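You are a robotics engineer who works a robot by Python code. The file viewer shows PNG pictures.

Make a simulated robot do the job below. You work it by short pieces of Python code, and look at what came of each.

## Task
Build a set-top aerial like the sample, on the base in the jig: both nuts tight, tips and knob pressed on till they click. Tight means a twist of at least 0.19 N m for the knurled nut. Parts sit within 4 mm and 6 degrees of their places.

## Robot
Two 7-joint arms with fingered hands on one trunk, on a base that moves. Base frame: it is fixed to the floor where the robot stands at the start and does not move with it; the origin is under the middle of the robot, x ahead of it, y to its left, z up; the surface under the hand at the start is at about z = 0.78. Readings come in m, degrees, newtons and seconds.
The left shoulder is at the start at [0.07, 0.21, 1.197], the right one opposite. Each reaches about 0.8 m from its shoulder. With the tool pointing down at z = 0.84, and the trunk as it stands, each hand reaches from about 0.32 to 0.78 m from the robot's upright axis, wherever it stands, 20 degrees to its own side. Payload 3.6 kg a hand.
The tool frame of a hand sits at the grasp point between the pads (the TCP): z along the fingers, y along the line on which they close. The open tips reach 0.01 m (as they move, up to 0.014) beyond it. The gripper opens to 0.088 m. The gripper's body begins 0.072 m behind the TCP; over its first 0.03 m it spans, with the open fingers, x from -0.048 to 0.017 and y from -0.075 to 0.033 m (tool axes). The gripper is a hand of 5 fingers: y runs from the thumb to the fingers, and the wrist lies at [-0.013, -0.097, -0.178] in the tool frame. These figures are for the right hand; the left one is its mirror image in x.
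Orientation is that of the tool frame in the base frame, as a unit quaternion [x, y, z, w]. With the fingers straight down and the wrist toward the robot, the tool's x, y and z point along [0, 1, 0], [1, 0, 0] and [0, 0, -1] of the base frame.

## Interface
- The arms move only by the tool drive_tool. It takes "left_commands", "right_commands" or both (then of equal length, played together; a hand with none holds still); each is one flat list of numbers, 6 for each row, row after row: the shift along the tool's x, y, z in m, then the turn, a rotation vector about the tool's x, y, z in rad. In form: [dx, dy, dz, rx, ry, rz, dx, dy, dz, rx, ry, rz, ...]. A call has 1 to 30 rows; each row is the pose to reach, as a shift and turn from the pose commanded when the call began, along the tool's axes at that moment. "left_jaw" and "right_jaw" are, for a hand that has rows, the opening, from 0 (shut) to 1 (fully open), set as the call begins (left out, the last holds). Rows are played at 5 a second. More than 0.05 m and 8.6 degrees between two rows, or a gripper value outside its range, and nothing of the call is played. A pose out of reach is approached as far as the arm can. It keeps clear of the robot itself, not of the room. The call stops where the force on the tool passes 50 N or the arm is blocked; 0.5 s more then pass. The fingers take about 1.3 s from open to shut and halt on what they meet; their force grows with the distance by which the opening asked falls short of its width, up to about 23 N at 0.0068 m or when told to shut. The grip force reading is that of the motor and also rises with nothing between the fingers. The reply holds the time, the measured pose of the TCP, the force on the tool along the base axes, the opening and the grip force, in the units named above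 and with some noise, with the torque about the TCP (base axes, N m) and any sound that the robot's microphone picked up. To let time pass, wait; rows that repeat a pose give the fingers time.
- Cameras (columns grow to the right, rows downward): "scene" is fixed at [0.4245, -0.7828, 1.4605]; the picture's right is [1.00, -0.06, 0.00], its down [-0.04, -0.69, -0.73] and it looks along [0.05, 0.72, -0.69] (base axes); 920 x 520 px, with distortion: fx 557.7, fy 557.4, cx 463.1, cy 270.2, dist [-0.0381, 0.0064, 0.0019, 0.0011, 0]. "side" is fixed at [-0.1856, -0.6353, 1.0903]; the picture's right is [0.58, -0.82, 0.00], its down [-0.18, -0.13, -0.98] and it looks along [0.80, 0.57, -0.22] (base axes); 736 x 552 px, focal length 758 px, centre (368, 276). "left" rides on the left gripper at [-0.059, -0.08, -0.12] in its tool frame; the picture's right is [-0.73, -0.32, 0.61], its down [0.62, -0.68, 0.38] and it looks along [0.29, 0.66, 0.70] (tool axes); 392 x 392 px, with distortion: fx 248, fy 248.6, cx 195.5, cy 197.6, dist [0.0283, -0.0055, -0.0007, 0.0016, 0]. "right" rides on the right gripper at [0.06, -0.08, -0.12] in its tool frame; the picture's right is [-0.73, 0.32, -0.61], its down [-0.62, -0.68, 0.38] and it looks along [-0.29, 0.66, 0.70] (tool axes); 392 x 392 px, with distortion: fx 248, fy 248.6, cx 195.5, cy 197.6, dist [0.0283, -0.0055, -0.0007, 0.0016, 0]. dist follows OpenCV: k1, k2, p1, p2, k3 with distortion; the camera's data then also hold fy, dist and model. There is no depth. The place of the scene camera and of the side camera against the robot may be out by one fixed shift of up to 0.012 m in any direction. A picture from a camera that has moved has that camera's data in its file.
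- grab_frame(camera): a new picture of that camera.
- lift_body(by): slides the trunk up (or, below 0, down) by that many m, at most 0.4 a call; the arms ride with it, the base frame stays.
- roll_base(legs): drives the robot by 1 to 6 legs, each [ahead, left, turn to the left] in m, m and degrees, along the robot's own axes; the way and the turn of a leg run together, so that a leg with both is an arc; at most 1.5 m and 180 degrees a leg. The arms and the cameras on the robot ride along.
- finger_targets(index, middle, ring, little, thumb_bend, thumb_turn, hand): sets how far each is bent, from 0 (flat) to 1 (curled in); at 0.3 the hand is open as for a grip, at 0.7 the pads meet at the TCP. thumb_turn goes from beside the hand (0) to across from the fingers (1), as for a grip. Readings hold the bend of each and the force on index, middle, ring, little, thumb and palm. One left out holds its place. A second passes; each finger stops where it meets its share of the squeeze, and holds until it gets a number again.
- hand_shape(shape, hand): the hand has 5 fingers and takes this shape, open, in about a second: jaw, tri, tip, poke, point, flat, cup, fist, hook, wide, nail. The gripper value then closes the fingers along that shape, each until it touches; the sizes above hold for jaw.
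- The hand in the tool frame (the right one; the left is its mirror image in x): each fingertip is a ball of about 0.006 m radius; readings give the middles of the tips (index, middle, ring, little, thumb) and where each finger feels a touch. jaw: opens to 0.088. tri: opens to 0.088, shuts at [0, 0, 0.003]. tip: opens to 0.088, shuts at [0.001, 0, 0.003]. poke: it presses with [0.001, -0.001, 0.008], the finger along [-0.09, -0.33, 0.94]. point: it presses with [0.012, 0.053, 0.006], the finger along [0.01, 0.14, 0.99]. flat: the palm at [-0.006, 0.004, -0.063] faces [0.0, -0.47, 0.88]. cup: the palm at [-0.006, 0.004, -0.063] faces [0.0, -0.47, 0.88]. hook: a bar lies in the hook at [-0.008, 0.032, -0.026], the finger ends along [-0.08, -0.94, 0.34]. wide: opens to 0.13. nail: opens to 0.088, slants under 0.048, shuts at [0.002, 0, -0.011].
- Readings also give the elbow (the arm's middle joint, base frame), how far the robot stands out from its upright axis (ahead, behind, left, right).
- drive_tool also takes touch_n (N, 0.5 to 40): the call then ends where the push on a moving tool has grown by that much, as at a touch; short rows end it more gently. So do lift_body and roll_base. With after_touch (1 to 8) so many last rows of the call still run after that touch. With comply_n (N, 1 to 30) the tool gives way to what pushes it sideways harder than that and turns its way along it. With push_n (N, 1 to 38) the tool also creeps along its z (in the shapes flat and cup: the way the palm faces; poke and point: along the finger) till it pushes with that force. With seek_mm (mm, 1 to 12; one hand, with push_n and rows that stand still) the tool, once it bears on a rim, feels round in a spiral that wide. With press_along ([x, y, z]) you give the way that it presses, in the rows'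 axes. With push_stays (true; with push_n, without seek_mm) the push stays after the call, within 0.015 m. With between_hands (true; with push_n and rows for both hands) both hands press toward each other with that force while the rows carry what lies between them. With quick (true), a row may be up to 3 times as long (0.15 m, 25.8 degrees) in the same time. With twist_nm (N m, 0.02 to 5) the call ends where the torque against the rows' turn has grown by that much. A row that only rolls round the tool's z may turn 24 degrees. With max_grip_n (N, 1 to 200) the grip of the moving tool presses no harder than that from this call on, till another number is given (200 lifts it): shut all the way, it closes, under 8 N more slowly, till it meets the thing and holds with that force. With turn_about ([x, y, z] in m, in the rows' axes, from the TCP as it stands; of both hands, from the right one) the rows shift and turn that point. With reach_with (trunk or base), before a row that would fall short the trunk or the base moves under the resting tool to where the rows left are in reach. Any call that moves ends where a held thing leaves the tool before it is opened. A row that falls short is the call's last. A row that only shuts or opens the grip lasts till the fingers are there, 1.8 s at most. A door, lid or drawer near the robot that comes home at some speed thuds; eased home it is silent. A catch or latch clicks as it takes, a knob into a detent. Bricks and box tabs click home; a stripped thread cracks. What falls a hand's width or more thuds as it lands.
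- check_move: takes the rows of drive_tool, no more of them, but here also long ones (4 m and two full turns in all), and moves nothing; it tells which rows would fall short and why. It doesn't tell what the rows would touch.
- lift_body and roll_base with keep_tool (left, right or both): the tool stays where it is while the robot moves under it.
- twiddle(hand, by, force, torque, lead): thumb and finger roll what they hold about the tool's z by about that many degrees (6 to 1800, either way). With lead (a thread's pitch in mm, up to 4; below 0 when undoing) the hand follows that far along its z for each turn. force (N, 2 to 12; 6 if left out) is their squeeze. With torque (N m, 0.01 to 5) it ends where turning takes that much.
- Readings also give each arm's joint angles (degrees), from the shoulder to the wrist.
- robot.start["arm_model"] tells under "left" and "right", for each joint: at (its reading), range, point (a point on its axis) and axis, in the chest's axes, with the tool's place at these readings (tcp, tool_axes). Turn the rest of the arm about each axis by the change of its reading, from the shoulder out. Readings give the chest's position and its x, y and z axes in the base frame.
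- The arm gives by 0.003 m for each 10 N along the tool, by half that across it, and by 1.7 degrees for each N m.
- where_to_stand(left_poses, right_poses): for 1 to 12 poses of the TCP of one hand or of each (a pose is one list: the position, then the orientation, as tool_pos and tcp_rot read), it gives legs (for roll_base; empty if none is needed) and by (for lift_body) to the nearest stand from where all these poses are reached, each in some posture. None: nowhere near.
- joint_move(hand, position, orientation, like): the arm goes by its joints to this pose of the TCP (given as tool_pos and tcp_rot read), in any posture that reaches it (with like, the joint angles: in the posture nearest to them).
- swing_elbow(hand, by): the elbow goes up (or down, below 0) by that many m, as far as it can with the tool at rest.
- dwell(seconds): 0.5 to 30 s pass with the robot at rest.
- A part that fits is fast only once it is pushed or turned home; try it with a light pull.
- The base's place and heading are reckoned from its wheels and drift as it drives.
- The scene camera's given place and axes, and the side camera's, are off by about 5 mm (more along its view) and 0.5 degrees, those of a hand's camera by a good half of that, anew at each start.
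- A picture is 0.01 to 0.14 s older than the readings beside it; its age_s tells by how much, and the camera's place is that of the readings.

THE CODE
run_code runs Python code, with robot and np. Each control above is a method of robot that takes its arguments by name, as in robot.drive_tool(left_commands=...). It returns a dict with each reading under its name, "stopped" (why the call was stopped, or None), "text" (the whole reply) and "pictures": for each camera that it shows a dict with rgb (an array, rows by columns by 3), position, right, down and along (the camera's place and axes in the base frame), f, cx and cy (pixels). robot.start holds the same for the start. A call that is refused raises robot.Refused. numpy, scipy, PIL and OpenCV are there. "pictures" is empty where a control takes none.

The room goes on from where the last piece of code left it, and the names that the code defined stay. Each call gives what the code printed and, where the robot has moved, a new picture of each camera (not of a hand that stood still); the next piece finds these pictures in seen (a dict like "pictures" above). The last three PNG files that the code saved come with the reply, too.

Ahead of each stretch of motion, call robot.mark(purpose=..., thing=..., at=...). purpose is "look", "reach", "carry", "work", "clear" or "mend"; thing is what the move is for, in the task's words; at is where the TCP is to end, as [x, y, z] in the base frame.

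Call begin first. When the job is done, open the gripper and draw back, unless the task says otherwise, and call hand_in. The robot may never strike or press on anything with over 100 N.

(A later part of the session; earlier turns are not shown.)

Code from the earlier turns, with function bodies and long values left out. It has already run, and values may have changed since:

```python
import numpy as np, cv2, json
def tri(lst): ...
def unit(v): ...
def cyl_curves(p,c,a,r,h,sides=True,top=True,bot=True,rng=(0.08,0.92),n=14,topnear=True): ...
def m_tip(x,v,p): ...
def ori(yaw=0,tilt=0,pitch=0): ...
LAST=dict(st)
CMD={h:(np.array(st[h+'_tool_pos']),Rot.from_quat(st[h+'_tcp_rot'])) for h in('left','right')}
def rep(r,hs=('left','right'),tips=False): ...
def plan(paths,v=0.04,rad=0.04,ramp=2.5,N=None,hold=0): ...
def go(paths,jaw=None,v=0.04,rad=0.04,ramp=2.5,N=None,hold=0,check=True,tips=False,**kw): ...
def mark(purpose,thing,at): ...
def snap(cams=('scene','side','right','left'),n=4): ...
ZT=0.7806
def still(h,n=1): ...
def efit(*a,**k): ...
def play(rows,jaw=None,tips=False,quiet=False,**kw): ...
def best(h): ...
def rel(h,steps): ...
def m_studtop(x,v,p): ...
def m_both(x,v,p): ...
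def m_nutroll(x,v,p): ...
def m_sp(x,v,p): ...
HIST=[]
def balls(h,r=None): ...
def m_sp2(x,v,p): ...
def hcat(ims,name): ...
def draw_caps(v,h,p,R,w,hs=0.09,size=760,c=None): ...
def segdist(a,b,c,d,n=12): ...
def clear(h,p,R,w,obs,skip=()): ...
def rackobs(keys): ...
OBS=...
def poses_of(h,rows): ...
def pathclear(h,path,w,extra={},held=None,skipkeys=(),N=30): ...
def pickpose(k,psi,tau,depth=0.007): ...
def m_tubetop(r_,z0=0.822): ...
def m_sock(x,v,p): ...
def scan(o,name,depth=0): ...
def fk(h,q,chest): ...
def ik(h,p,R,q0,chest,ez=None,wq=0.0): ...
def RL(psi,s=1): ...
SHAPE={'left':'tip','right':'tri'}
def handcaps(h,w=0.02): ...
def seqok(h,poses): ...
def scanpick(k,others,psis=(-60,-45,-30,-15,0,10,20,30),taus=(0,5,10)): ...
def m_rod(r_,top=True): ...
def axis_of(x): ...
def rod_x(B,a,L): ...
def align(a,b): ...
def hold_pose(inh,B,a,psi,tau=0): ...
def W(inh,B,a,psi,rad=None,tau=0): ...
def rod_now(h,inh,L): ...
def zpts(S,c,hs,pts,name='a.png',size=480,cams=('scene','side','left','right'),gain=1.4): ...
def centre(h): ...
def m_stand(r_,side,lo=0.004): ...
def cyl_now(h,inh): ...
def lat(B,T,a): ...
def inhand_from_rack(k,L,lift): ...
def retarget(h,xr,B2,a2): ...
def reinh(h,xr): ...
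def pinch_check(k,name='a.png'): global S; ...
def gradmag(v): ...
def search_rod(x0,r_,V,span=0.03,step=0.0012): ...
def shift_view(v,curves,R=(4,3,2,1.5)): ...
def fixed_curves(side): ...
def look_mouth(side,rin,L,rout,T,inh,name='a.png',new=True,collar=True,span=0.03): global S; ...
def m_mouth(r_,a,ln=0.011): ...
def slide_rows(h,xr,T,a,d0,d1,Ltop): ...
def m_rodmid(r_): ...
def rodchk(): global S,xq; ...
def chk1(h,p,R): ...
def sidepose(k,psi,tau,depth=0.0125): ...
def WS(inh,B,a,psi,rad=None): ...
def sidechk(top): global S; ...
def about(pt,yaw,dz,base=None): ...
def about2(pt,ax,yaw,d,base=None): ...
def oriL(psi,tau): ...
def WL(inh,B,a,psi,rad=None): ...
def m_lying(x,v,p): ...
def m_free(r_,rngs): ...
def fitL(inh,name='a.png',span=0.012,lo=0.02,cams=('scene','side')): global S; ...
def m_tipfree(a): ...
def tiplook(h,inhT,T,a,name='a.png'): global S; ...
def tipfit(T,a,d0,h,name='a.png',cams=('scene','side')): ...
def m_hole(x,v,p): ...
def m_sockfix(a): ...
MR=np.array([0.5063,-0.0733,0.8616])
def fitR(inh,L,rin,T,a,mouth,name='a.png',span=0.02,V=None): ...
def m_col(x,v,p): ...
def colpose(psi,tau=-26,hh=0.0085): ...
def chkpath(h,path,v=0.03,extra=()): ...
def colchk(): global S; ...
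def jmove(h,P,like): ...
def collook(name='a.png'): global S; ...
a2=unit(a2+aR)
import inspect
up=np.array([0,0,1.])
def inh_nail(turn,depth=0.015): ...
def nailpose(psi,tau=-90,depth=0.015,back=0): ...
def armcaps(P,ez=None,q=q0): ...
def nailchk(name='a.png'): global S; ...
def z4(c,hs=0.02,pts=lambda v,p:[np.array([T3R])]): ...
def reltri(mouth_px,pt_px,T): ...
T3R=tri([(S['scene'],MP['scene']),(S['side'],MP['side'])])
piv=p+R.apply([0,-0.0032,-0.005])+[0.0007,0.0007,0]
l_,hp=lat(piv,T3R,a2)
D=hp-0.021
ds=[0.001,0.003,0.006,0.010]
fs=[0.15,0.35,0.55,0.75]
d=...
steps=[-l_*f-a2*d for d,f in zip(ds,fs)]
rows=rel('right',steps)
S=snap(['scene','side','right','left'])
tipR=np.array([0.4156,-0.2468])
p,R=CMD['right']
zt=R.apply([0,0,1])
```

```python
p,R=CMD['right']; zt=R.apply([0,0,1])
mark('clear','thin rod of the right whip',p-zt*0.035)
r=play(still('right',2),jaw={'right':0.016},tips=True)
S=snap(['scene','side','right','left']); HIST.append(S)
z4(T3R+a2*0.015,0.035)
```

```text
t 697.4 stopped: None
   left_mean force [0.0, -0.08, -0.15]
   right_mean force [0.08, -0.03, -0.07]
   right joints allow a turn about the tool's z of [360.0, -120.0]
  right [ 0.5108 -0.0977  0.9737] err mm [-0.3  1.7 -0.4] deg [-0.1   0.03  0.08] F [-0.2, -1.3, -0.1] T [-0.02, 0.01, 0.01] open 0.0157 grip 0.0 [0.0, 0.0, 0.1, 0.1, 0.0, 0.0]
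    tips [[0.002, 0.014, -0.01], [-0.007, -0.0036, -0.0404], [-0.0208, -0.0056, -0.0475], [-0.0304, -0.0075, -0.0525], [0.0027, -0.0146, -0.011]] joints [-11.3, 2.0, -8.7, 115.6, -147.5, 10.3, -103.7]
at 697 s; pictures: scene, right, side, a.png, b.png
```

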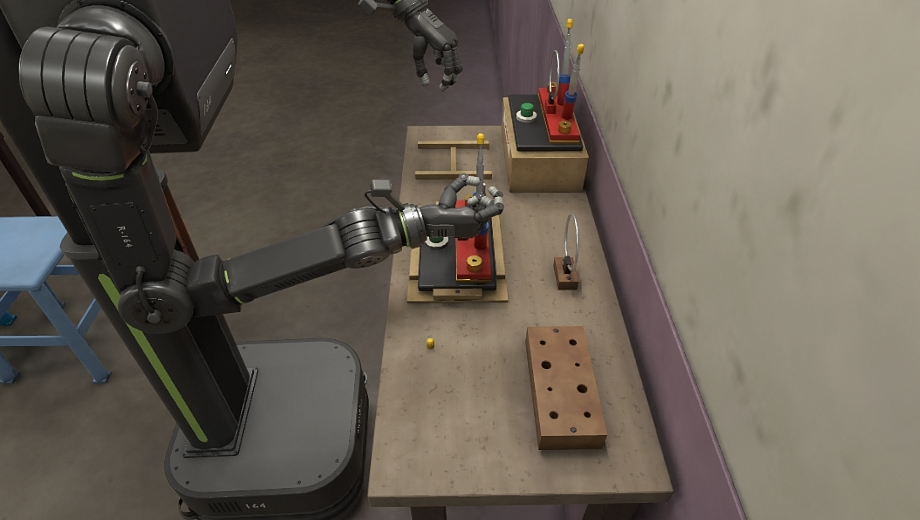

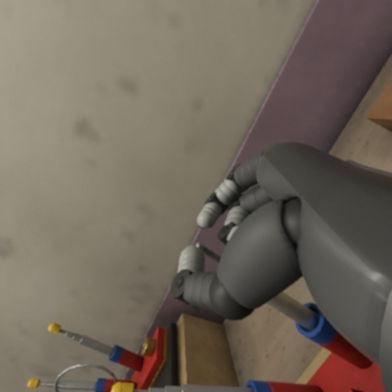

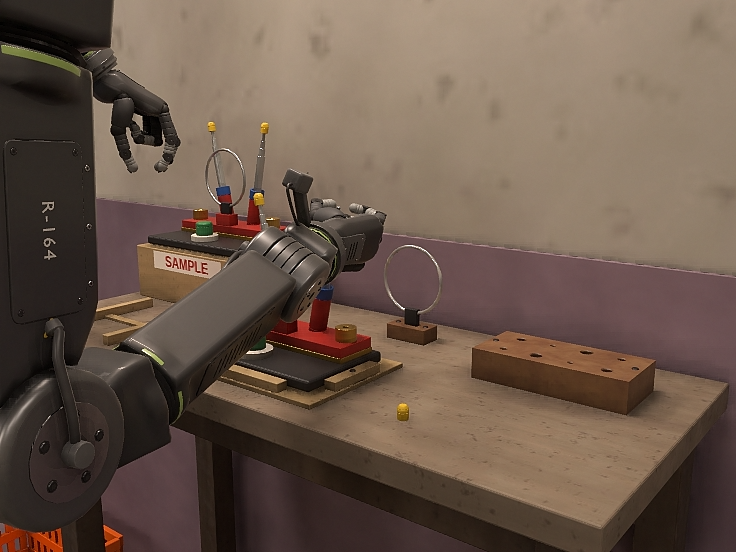

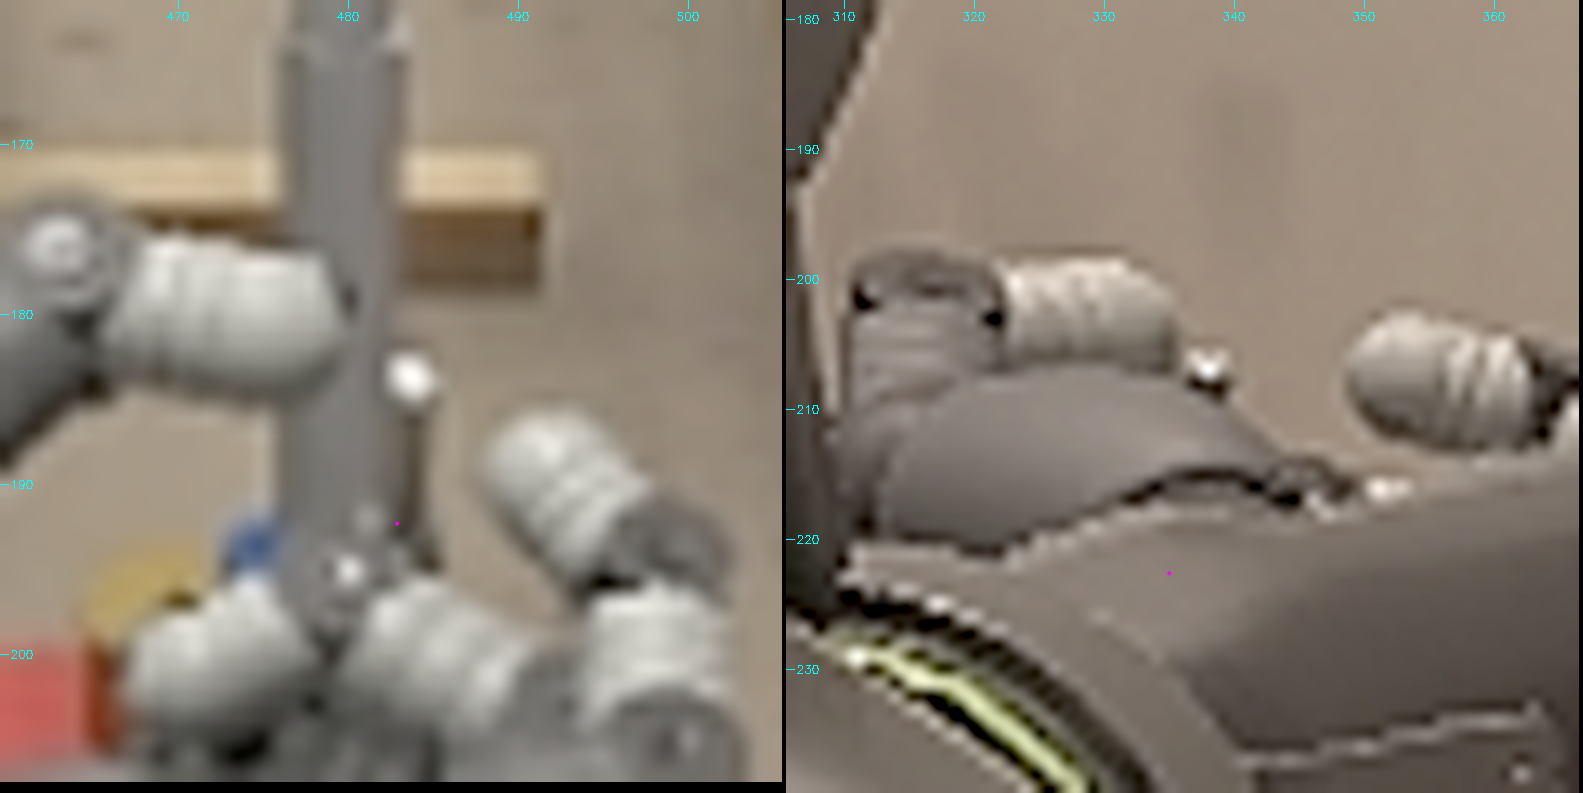

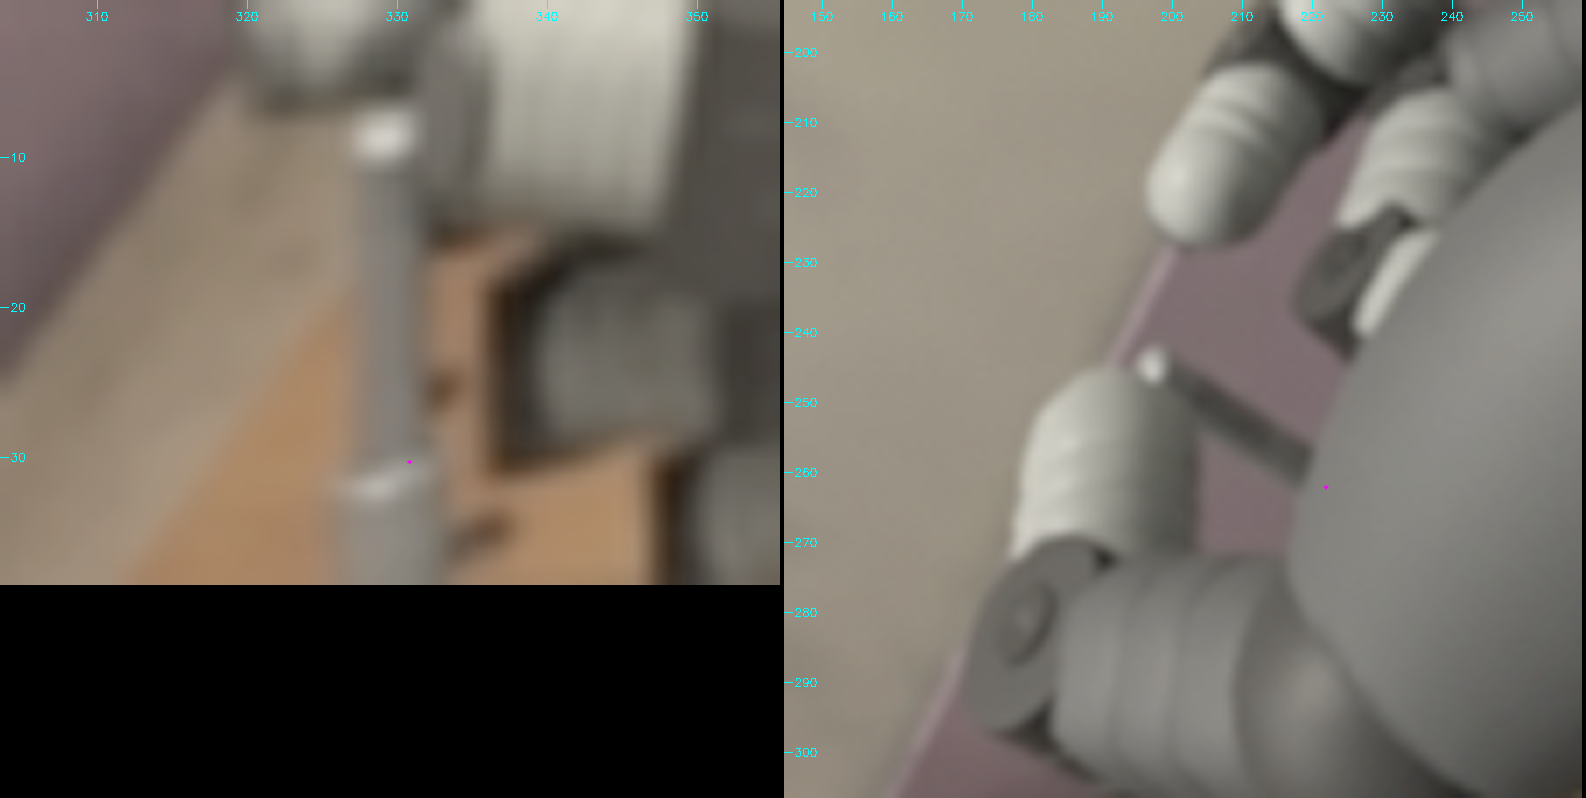

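```python
T4R=tri([(S['scene'],(483.7,183.8)),(S['side'],(338.0,207.0))]); print(T4R,lat(T4R,T3R,a2))
psi=12; Rt=ori(psi,0); Pt=np.array([tipR[0],tipR[1],0.7905])-Rt.apply([0.0007,0.0007,0])
path=[(p-zt*0.035+[0,0,0.004],R,0.025),(np.array([0.44,-0.2,0.95]),ori(psi/2-20,-50),0.07),(Pt+[0,0,0.07],Rt,0.03),(Pt+[0,0,0.03],Rt)]
mark('reach','yellow tip of the right whip',Pt)
go({'right':path},v=0.035,tips=True); print(LAST['right_elbow'])
r=robot.hand_shape(shape='tri',hand='right'); SHAPE['right']='tri'; rep(r,['right'],True)
S=snap(['scene','side','right']); HIST.append(S)
xtp=efit(m_tip,[*tipR,0.006],[S['scene'],S['side']],prior=[.002,.002,.0005]); xh=efit(m_tip,[*tipR,0.006],[S['right']],prior=[.002,.002,.0002]); print(xtp,xh,best('right')[0]-CMD['right'][0])
zpts(S,[*tipR,0.79],0.03,lambda v,p:m_tip(xtp,v,p),cams=('scene','side','right'),size=620,name='a.png')
```

```text
[ 0.5052 -0.0993  0.9719] (array([ 0.0006, -0.0004, -0.0001]), np.float64(0.018947468202092064))
t 703.5 stopped: None
   right joints allow a turn about the tool's z of [10.0, -20.0]
  right [ 0.4139 -0.2471  0.8206] err mm [-1.2  0.5  0.1] deg [ 0.16  0.02 -0.14] F [-1.1, -0.1, -0.3] T [0.03, 0.03, 0.01] open 0.0157 grip 0.0 [0.0, 0.0, 0.1, 0.0, 0.1, 0.1]
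    tips [[0.002, 0.014, -0.01], [-0.007, -0.0036, -0.0404], [-0.0202, -0.0056, -0.0462], [-0.0312, -0.0071, -0.0519], [0.0027, -0.0146, -0.011]] joints [1.7, 60.3, -30.7, 125.2, -153.5, 56.7, -139.1]
[0.1003, -0.4672, 1.0319]
t 704.4 stopped: None
  right [ 0.4139 -0.2469  0.8206] err mm [-1.2  0.7  0.1] deg [ 0.16  0.02 -0.14] F [-0.2, -0.8, 0.2] T [0.04, 0.02, 0.01] open 0.0797 grip 0.1 [0.1, 0.0, 0.0, 0.0, 0.1, 0.1]
    tips [[0.0067, 0.0479, 0.0034], [-0.0076, 0.0435, 0.0045], [-0.0202, -0.0056, -0.0462], [-0.0312, -0.0071, -0.0519], [-0.0002, -0.0481, 0.0016]] joints [1.7, 60.3, -30.7, 125.2, -153.6, 56.7, -139.1]
[ 0.4155 -0.2468  0.0059] [ 0.4147 -0.2456  0.0057] [-0.0013  0.0008 -0.0002]
at 705 s; pictures: scene, right, side, a.png
```

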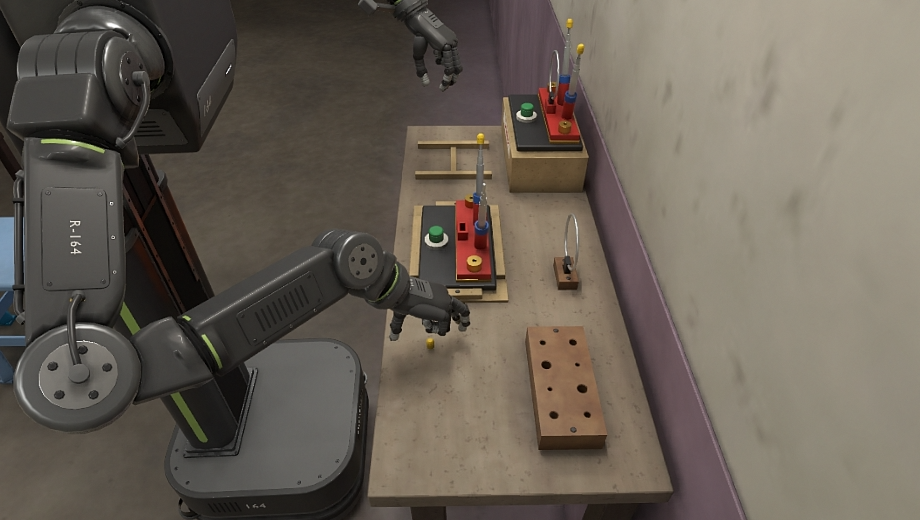

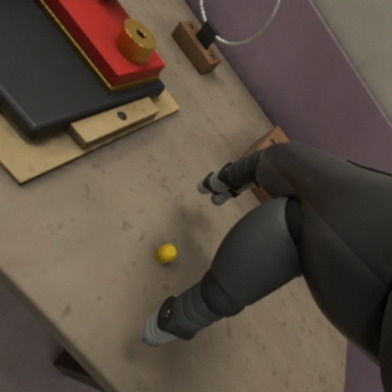

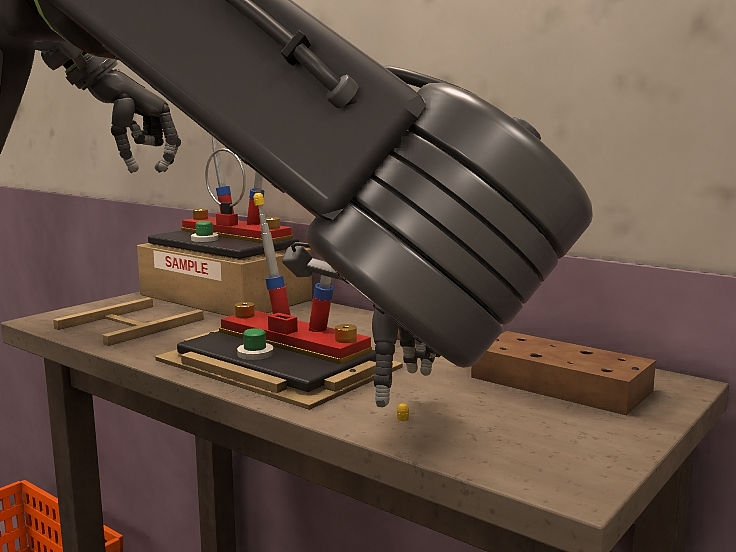

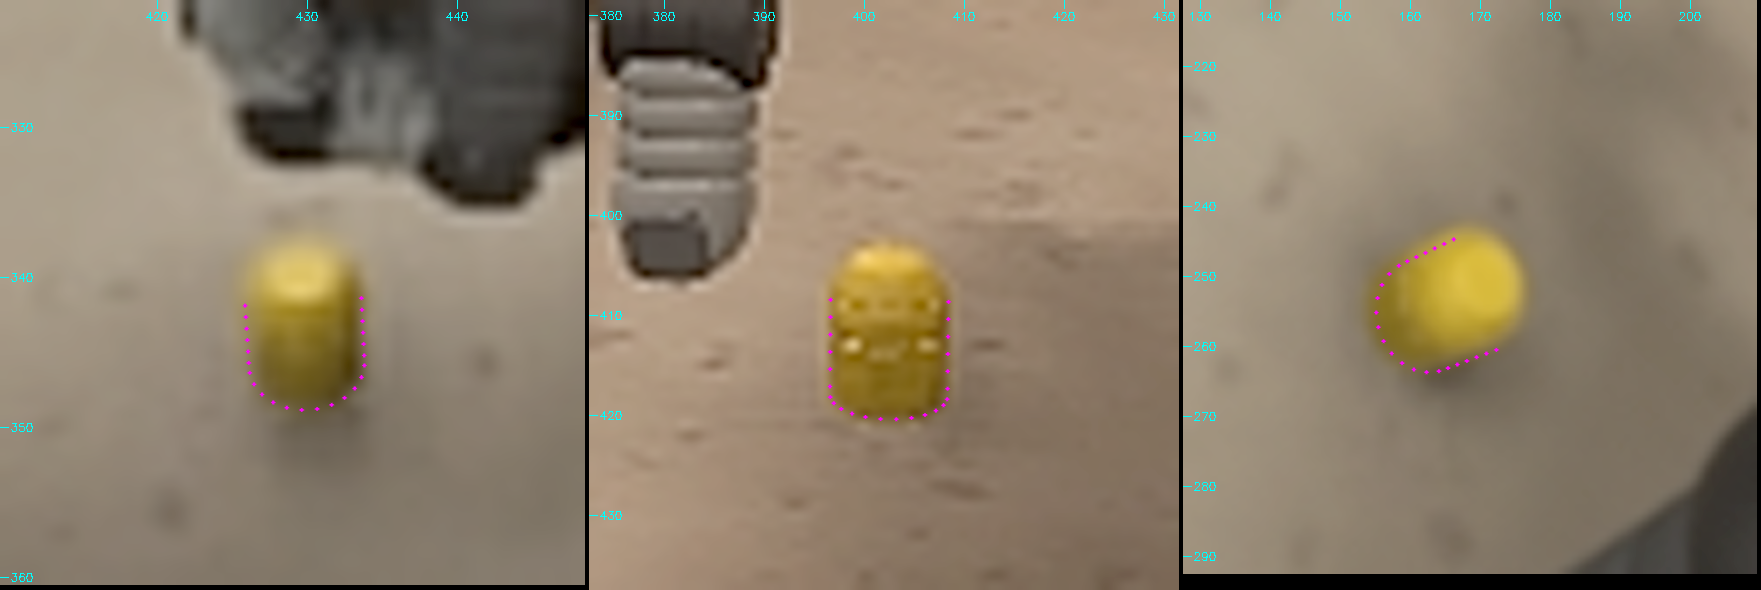

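```python
go({'right':[(Pt+[0.0005,0,0],Rt)]},jaw={'right':0.024},v=0.007,tips=True,touch_n=4)
p,R=best('right'); print('tip bottom in tool',(R.inv().apply(np.array([*tipR,ZT])-p)*1000).round(1))
r=play(still('right',4),jaw={'right':0},max_grip_n=3.5,tips=True)
S=snap(['scene','side','right']); HIST.append(S)
p,R=best('right'); Tt=p+R.apply(np.array(LAST['right_fingertips'])[[0,1,4]])
zpts(S,[*tipR,0.79],0.025,lambda v,p:m_tip(xtp,v,p)+[Tt],cams=('scene','side','right'),size=620,name='a.png')
```

```text
t 709.5 stopped: None
   right joints allow a turn about the tool's z of [10.0, -20.0]
  right [ 0.416  -0.2467  0.7902] err mm [ 0.4  0.9 -0.3] deg [ 0.16  0.02 -0.14] F [0.4, -0.7, 0.0] T [0.01, 0.01, -0.01] open 0.0255 grip 0.1 [0.0, 0.0, 0.0, 0.1, 0.0, 0.0]
    tips [[0.0068, 0.0177, 0.0029], [-0.0075, 0.0179, 0.0029], [-0.0212, -0.0054, -0.0475], [-0.0312, -0.0071, -0.0519], [0.0, -0.0179, 0.0019]] joints [1.0, 57.5, -32.8, 120.6, -156.7, 53.3, -139.9]
tip bottom in tool [-0.2 -0.8  9.9]
t 711.5 stopped: None
   left_mean force [0.18, -0.07, 0.1]
   right_mean force [-0.1, 0.09, 0.06]
   right_touch [[0.0042, 0.0018, 0.0028], [-0.005, 0.0041, 0.0038], None, None, [-0.0002, -0.0058, 0.0019]]
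   right joints allow a turn about the tool's z of [10.0, -20.0]
  right [ 0.416  -0.2466  0.7902] err mm [ 0.4  1.  -0.3] deg [ 0.16  0.02 -0.14] F [-0.3, -0.2, 0.6] T [0.03, 0.02, 0.04] open 0.0047 grip 3.3 [1.6, 2.1, 0.0, 0.0, 3.3, 0.1]
    tips [[0.0067, 0.0054, 0.0028], [-0.007, 0.0084, 0.0028], [-0.0209, -0.006, -0.0509], [-0.0294, -0.0072, -0.0559], [-0.0003, -0.0108, 0.002]] joints [1.0, 57.5, -32.8, 120.6, -156.7, 53.3, -139.9]
at 711 s; pictures: scene, right, side, a.png
```

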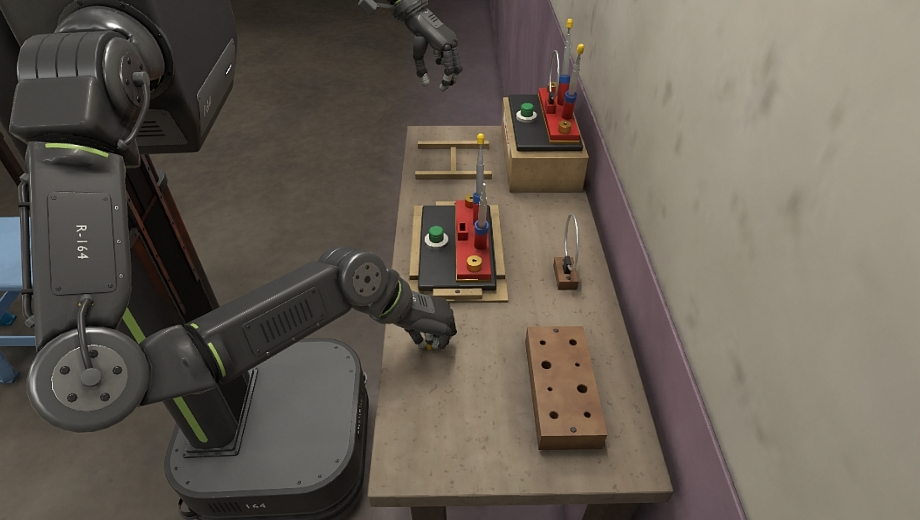

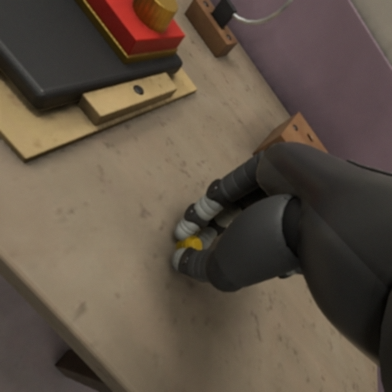

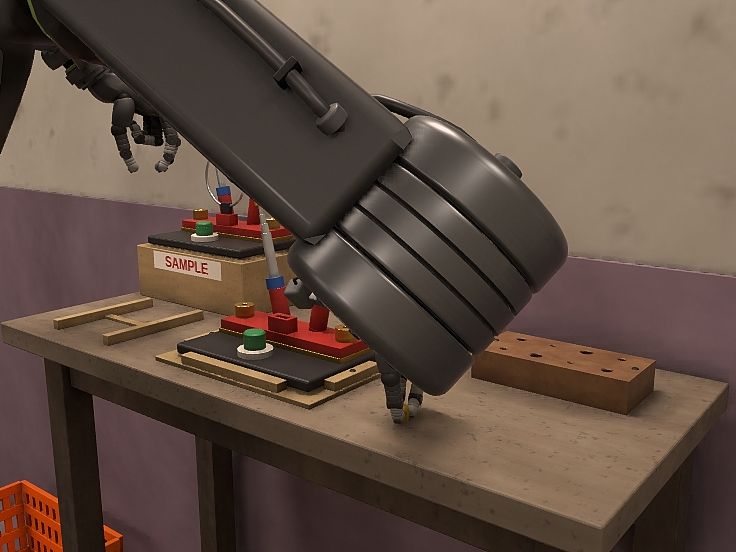

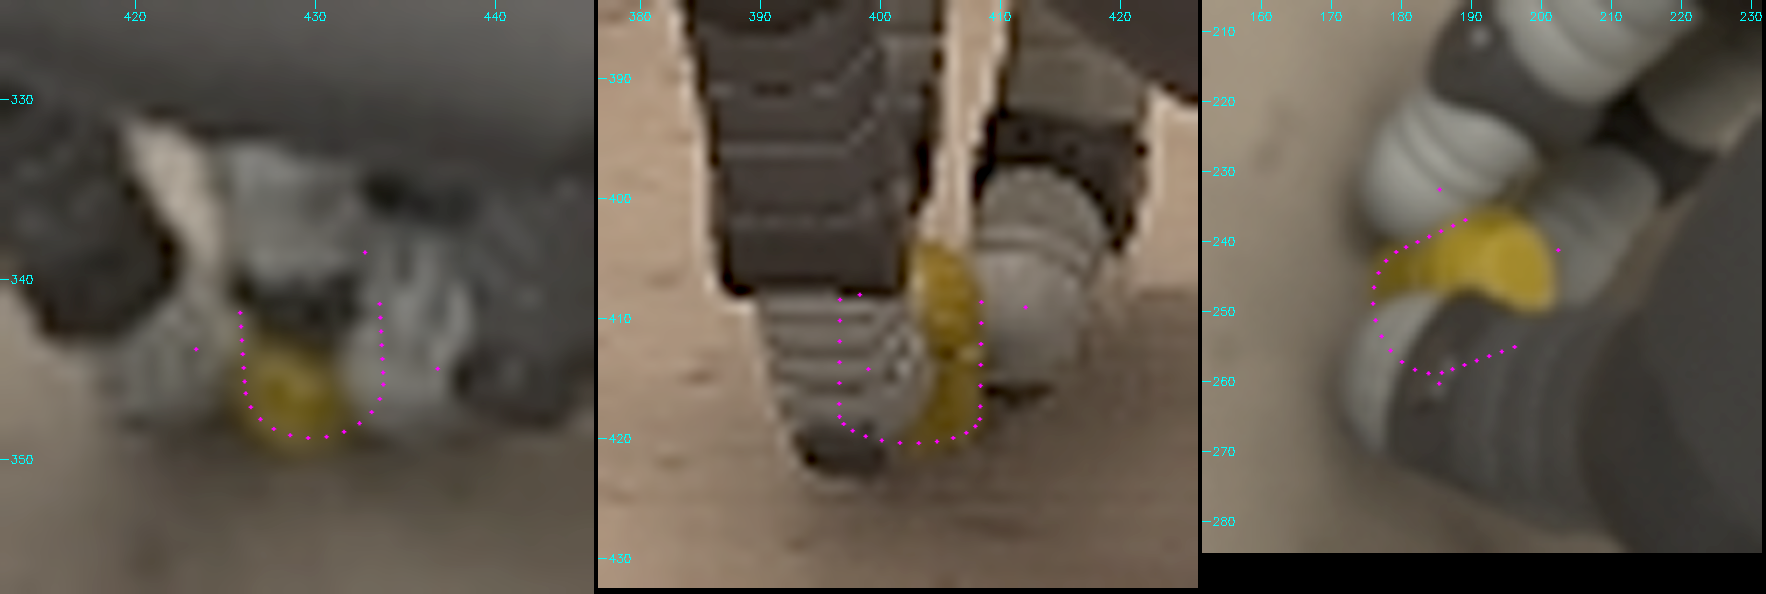

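```python
inhT=(np.array([-0.0008,-0.0011,0.0098]),np.array([0,0,-1.]))
p,R=CMD['right']
path=[(p+[0,0,0.06],R,0.04),W(inhT,[0.47,-0.165,0.985],unit(up+0.6*(a2-up)),12,0.06),W(inhT,T4R+a2*0.024+[-0.003,-0.008,0],a2,12,0.015),W(inhT,T4R+a2*0.008,a2,12)]
print(chkpath('right',path,0.03,extra=[W(inhT,T4R-a2*0.015,a2,12)])); pathclear('right',path,0.012,held=(inhT[0],inhT[0]+inhT[1]*0.015,0.006))
mark('carry','yellow tip of the right whip',path[-1][0])
go({'right':path},v=0.03,ramp=3,tips=True); print(LAST['right_elbow'])
S=snap(['scene','side','right','left']); HIST.append(S)
p,R=best('right'); Bt=p+R.apply(inhT[0]); print(Bt,lat(Bt,T4R,a2))
z4(T4R+a2*0.004,0.02,lambda v,p:m_tipfree(a2)(Bt,v,p)+[np.array([T4R,T3R])])
```

```text
every row is in reach
clear mm [(np.float64(-5.2), 'held', 'rodR', 29), (np.float64(106.7), 0, 'nutR', 11), (np.float64(110.5), 'held', 'sockR', 29), (np.float64(116.7), 'held', 'rodL', 29)]
t 714.7 stopped: None
   right_touch [[0.0035, 0.002, 0.0033], [-0.005, 0.004, 0.0032], None, None, [0.0, -0.0053, 0.0013]]
   right joints allow a turn about the tool's z of [130.0, -30.0]
  right [ 0.5059 -0.1016  0.9906] err mm [0.  0.3 1.1] deg [0.1  0.13 0.01] F [0.1, 0.0, -0.3] T [-0.03, 0.02, 0.01] open 0.0059 grip 3.5 [1.9, 2.1, 0.1, 0.0, 3.1, 0.0]
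    tips [[0.0067, 0.0054, 0.0028], [-0.0074, 0.0072, 0.0032], [-0.0211, -0.0046, -0.0511], [-0.0293, -0.0061, -0.0571], [0.0002, -0.011, 0.0027]] joints [63.0, 48.9, -66.3, 121.4, -131.8, 70.3, -118.4]
[0.275, -0.4211, 1.1077]
[ 0.505  -0.1007  0.9803] (array([-0.0001,  0.0004,  0.0001]), np.float64(0.008536017491461555))
at 715 s; pictures: scene, right, side, a.png, b.png
```

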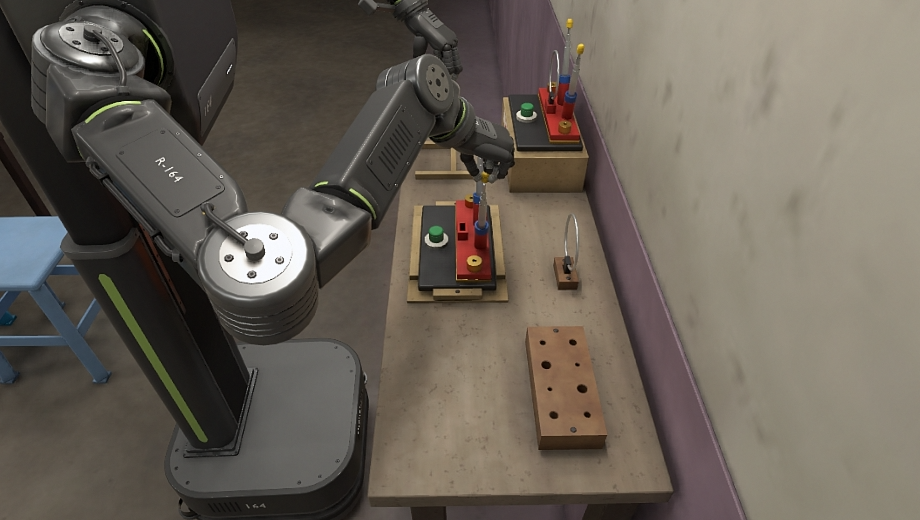

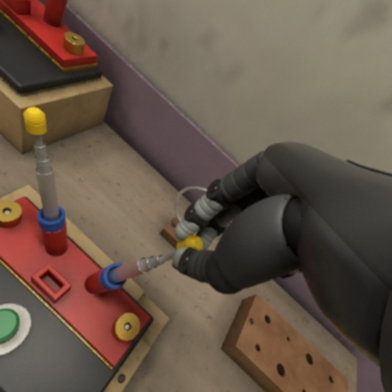

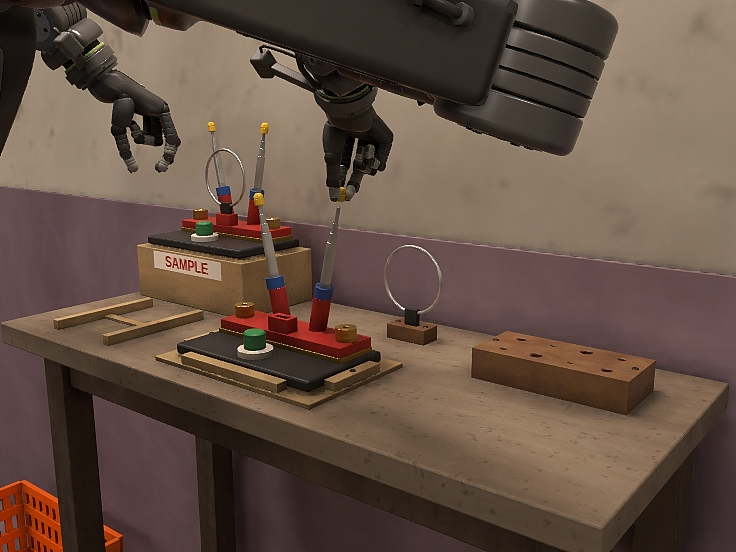

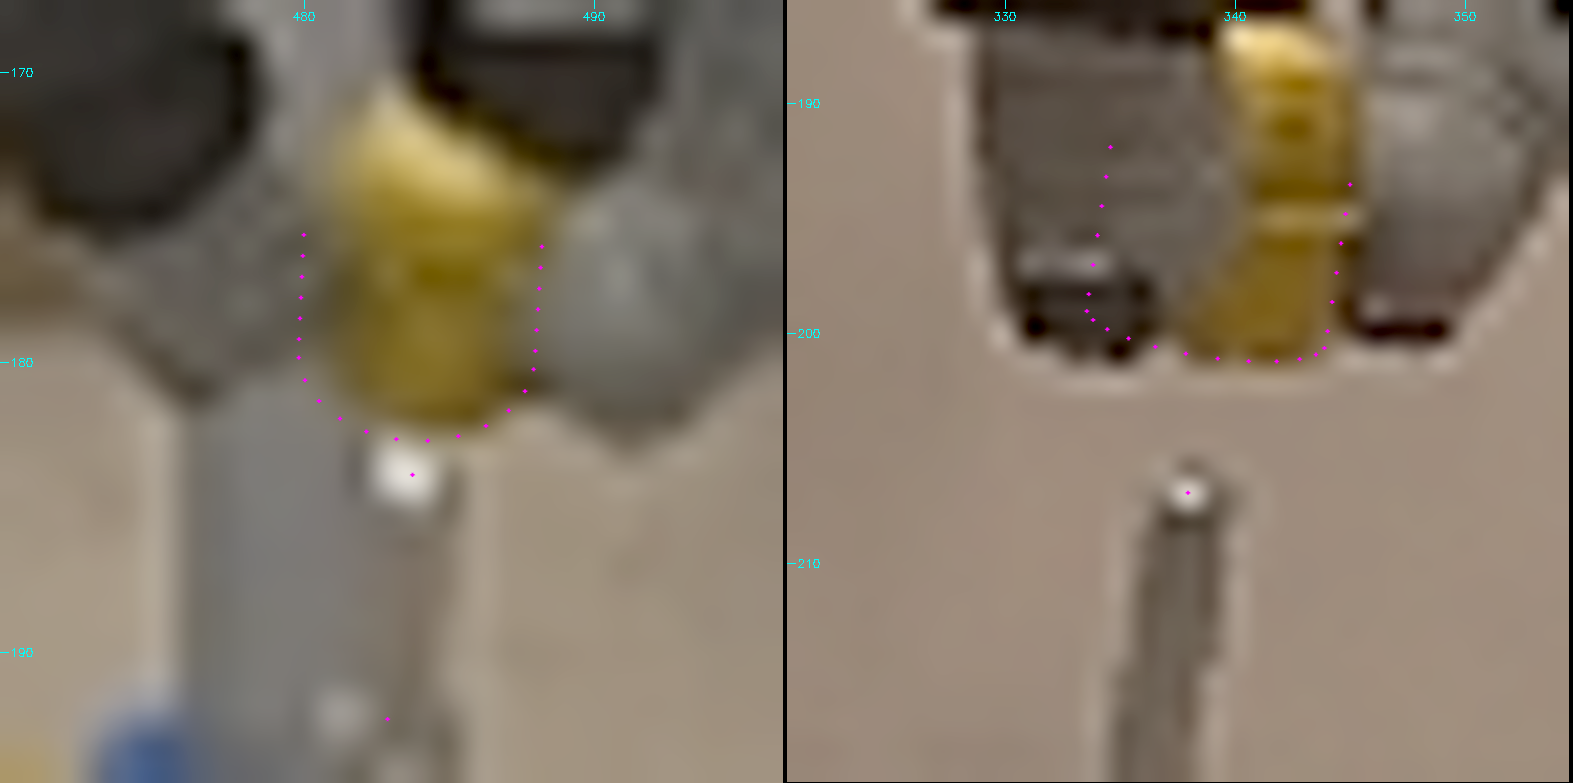

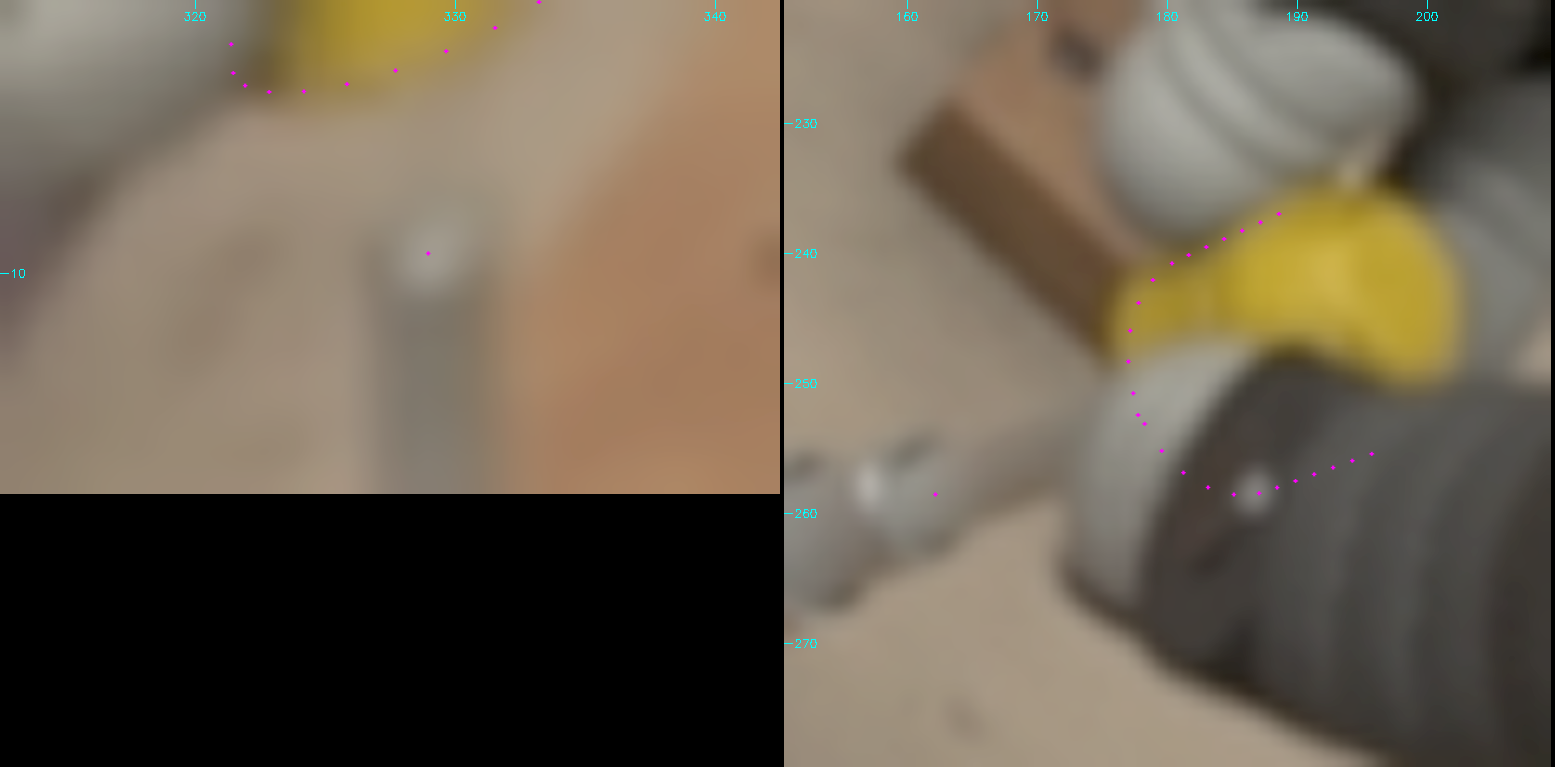

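```python
tr=np.array([-0.0003,-0.0003,0])
steps=[tr-a2*d for d in(0.001,0.003,0.005,0.007,0.0085,0.010,0.0115,0.013,0.0145,0.016)]
mark('carry','yellow tip of the right whip',CMD['right'][0]+steps[-1])
r=play(rel('right',steps),touch_n=2.5,tips=True)
S=snap(['scene','side','right','left']); HIST.append(S)
p,R=best('right'); Bt=p+R.apply(inhT[0]); print(Bt,lat(Bt,T4R,a2))
z4(T4R+a2*0.002,0.02,lambda v,p:m_tipfree(a2)(Bt,v,p)+[np.array([T4R,T3R])])
```

```text
t 716.8 stopped: stopped in row 8 (right hand): the force on the tool changed by as much as was asked; the commanded pose now lies on the row's line, as far along as the tool got
   right_touch [[0.0041, 0.0023, 0.0036], [-0.0036, 0.0038, 0.0042], None, None, [0.0014, -0.0059, 0.002]]
   right joints allow a turn about the tool's z of [130.0, -30.0]
   stopped in row 8 (right hand) the force on the tool changed by as much as was asked; the commanded pose now lies on the row's line, as far along as the tool got
  right [ 0.5065 -0.0988  0.9813] err mm [0.8 0.2 7.5] deg [0.1  0.13 0.01] F [-0.3, 0.1, -0.3] T [-0.03, 0.03, 0.02] open 0.0046 grip 3.9 [1.6, 2.5, 0.0, 0.0, 3.2, 0.1]
    tips [[0.0077, 0.0048, 0.0039], [-0.0074, 0.0072, 0.0032], [-0.0211, -0.0046, -0.0511], [-0.0293, -0.0061, -0.0571], [0.0002, -0.011, 0.0027]] joints [61.9, 48.6, -66.8, 121.1, -133.3, 69.5, -118.0]
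[ 0.5051 -0.0977  0.9712] (array([-0.    ,  0.0014,  0.0003]), np.float64(-0.0009383656240375791))
at 717 s; pictures: scene, right, side, a.png, b.png
```

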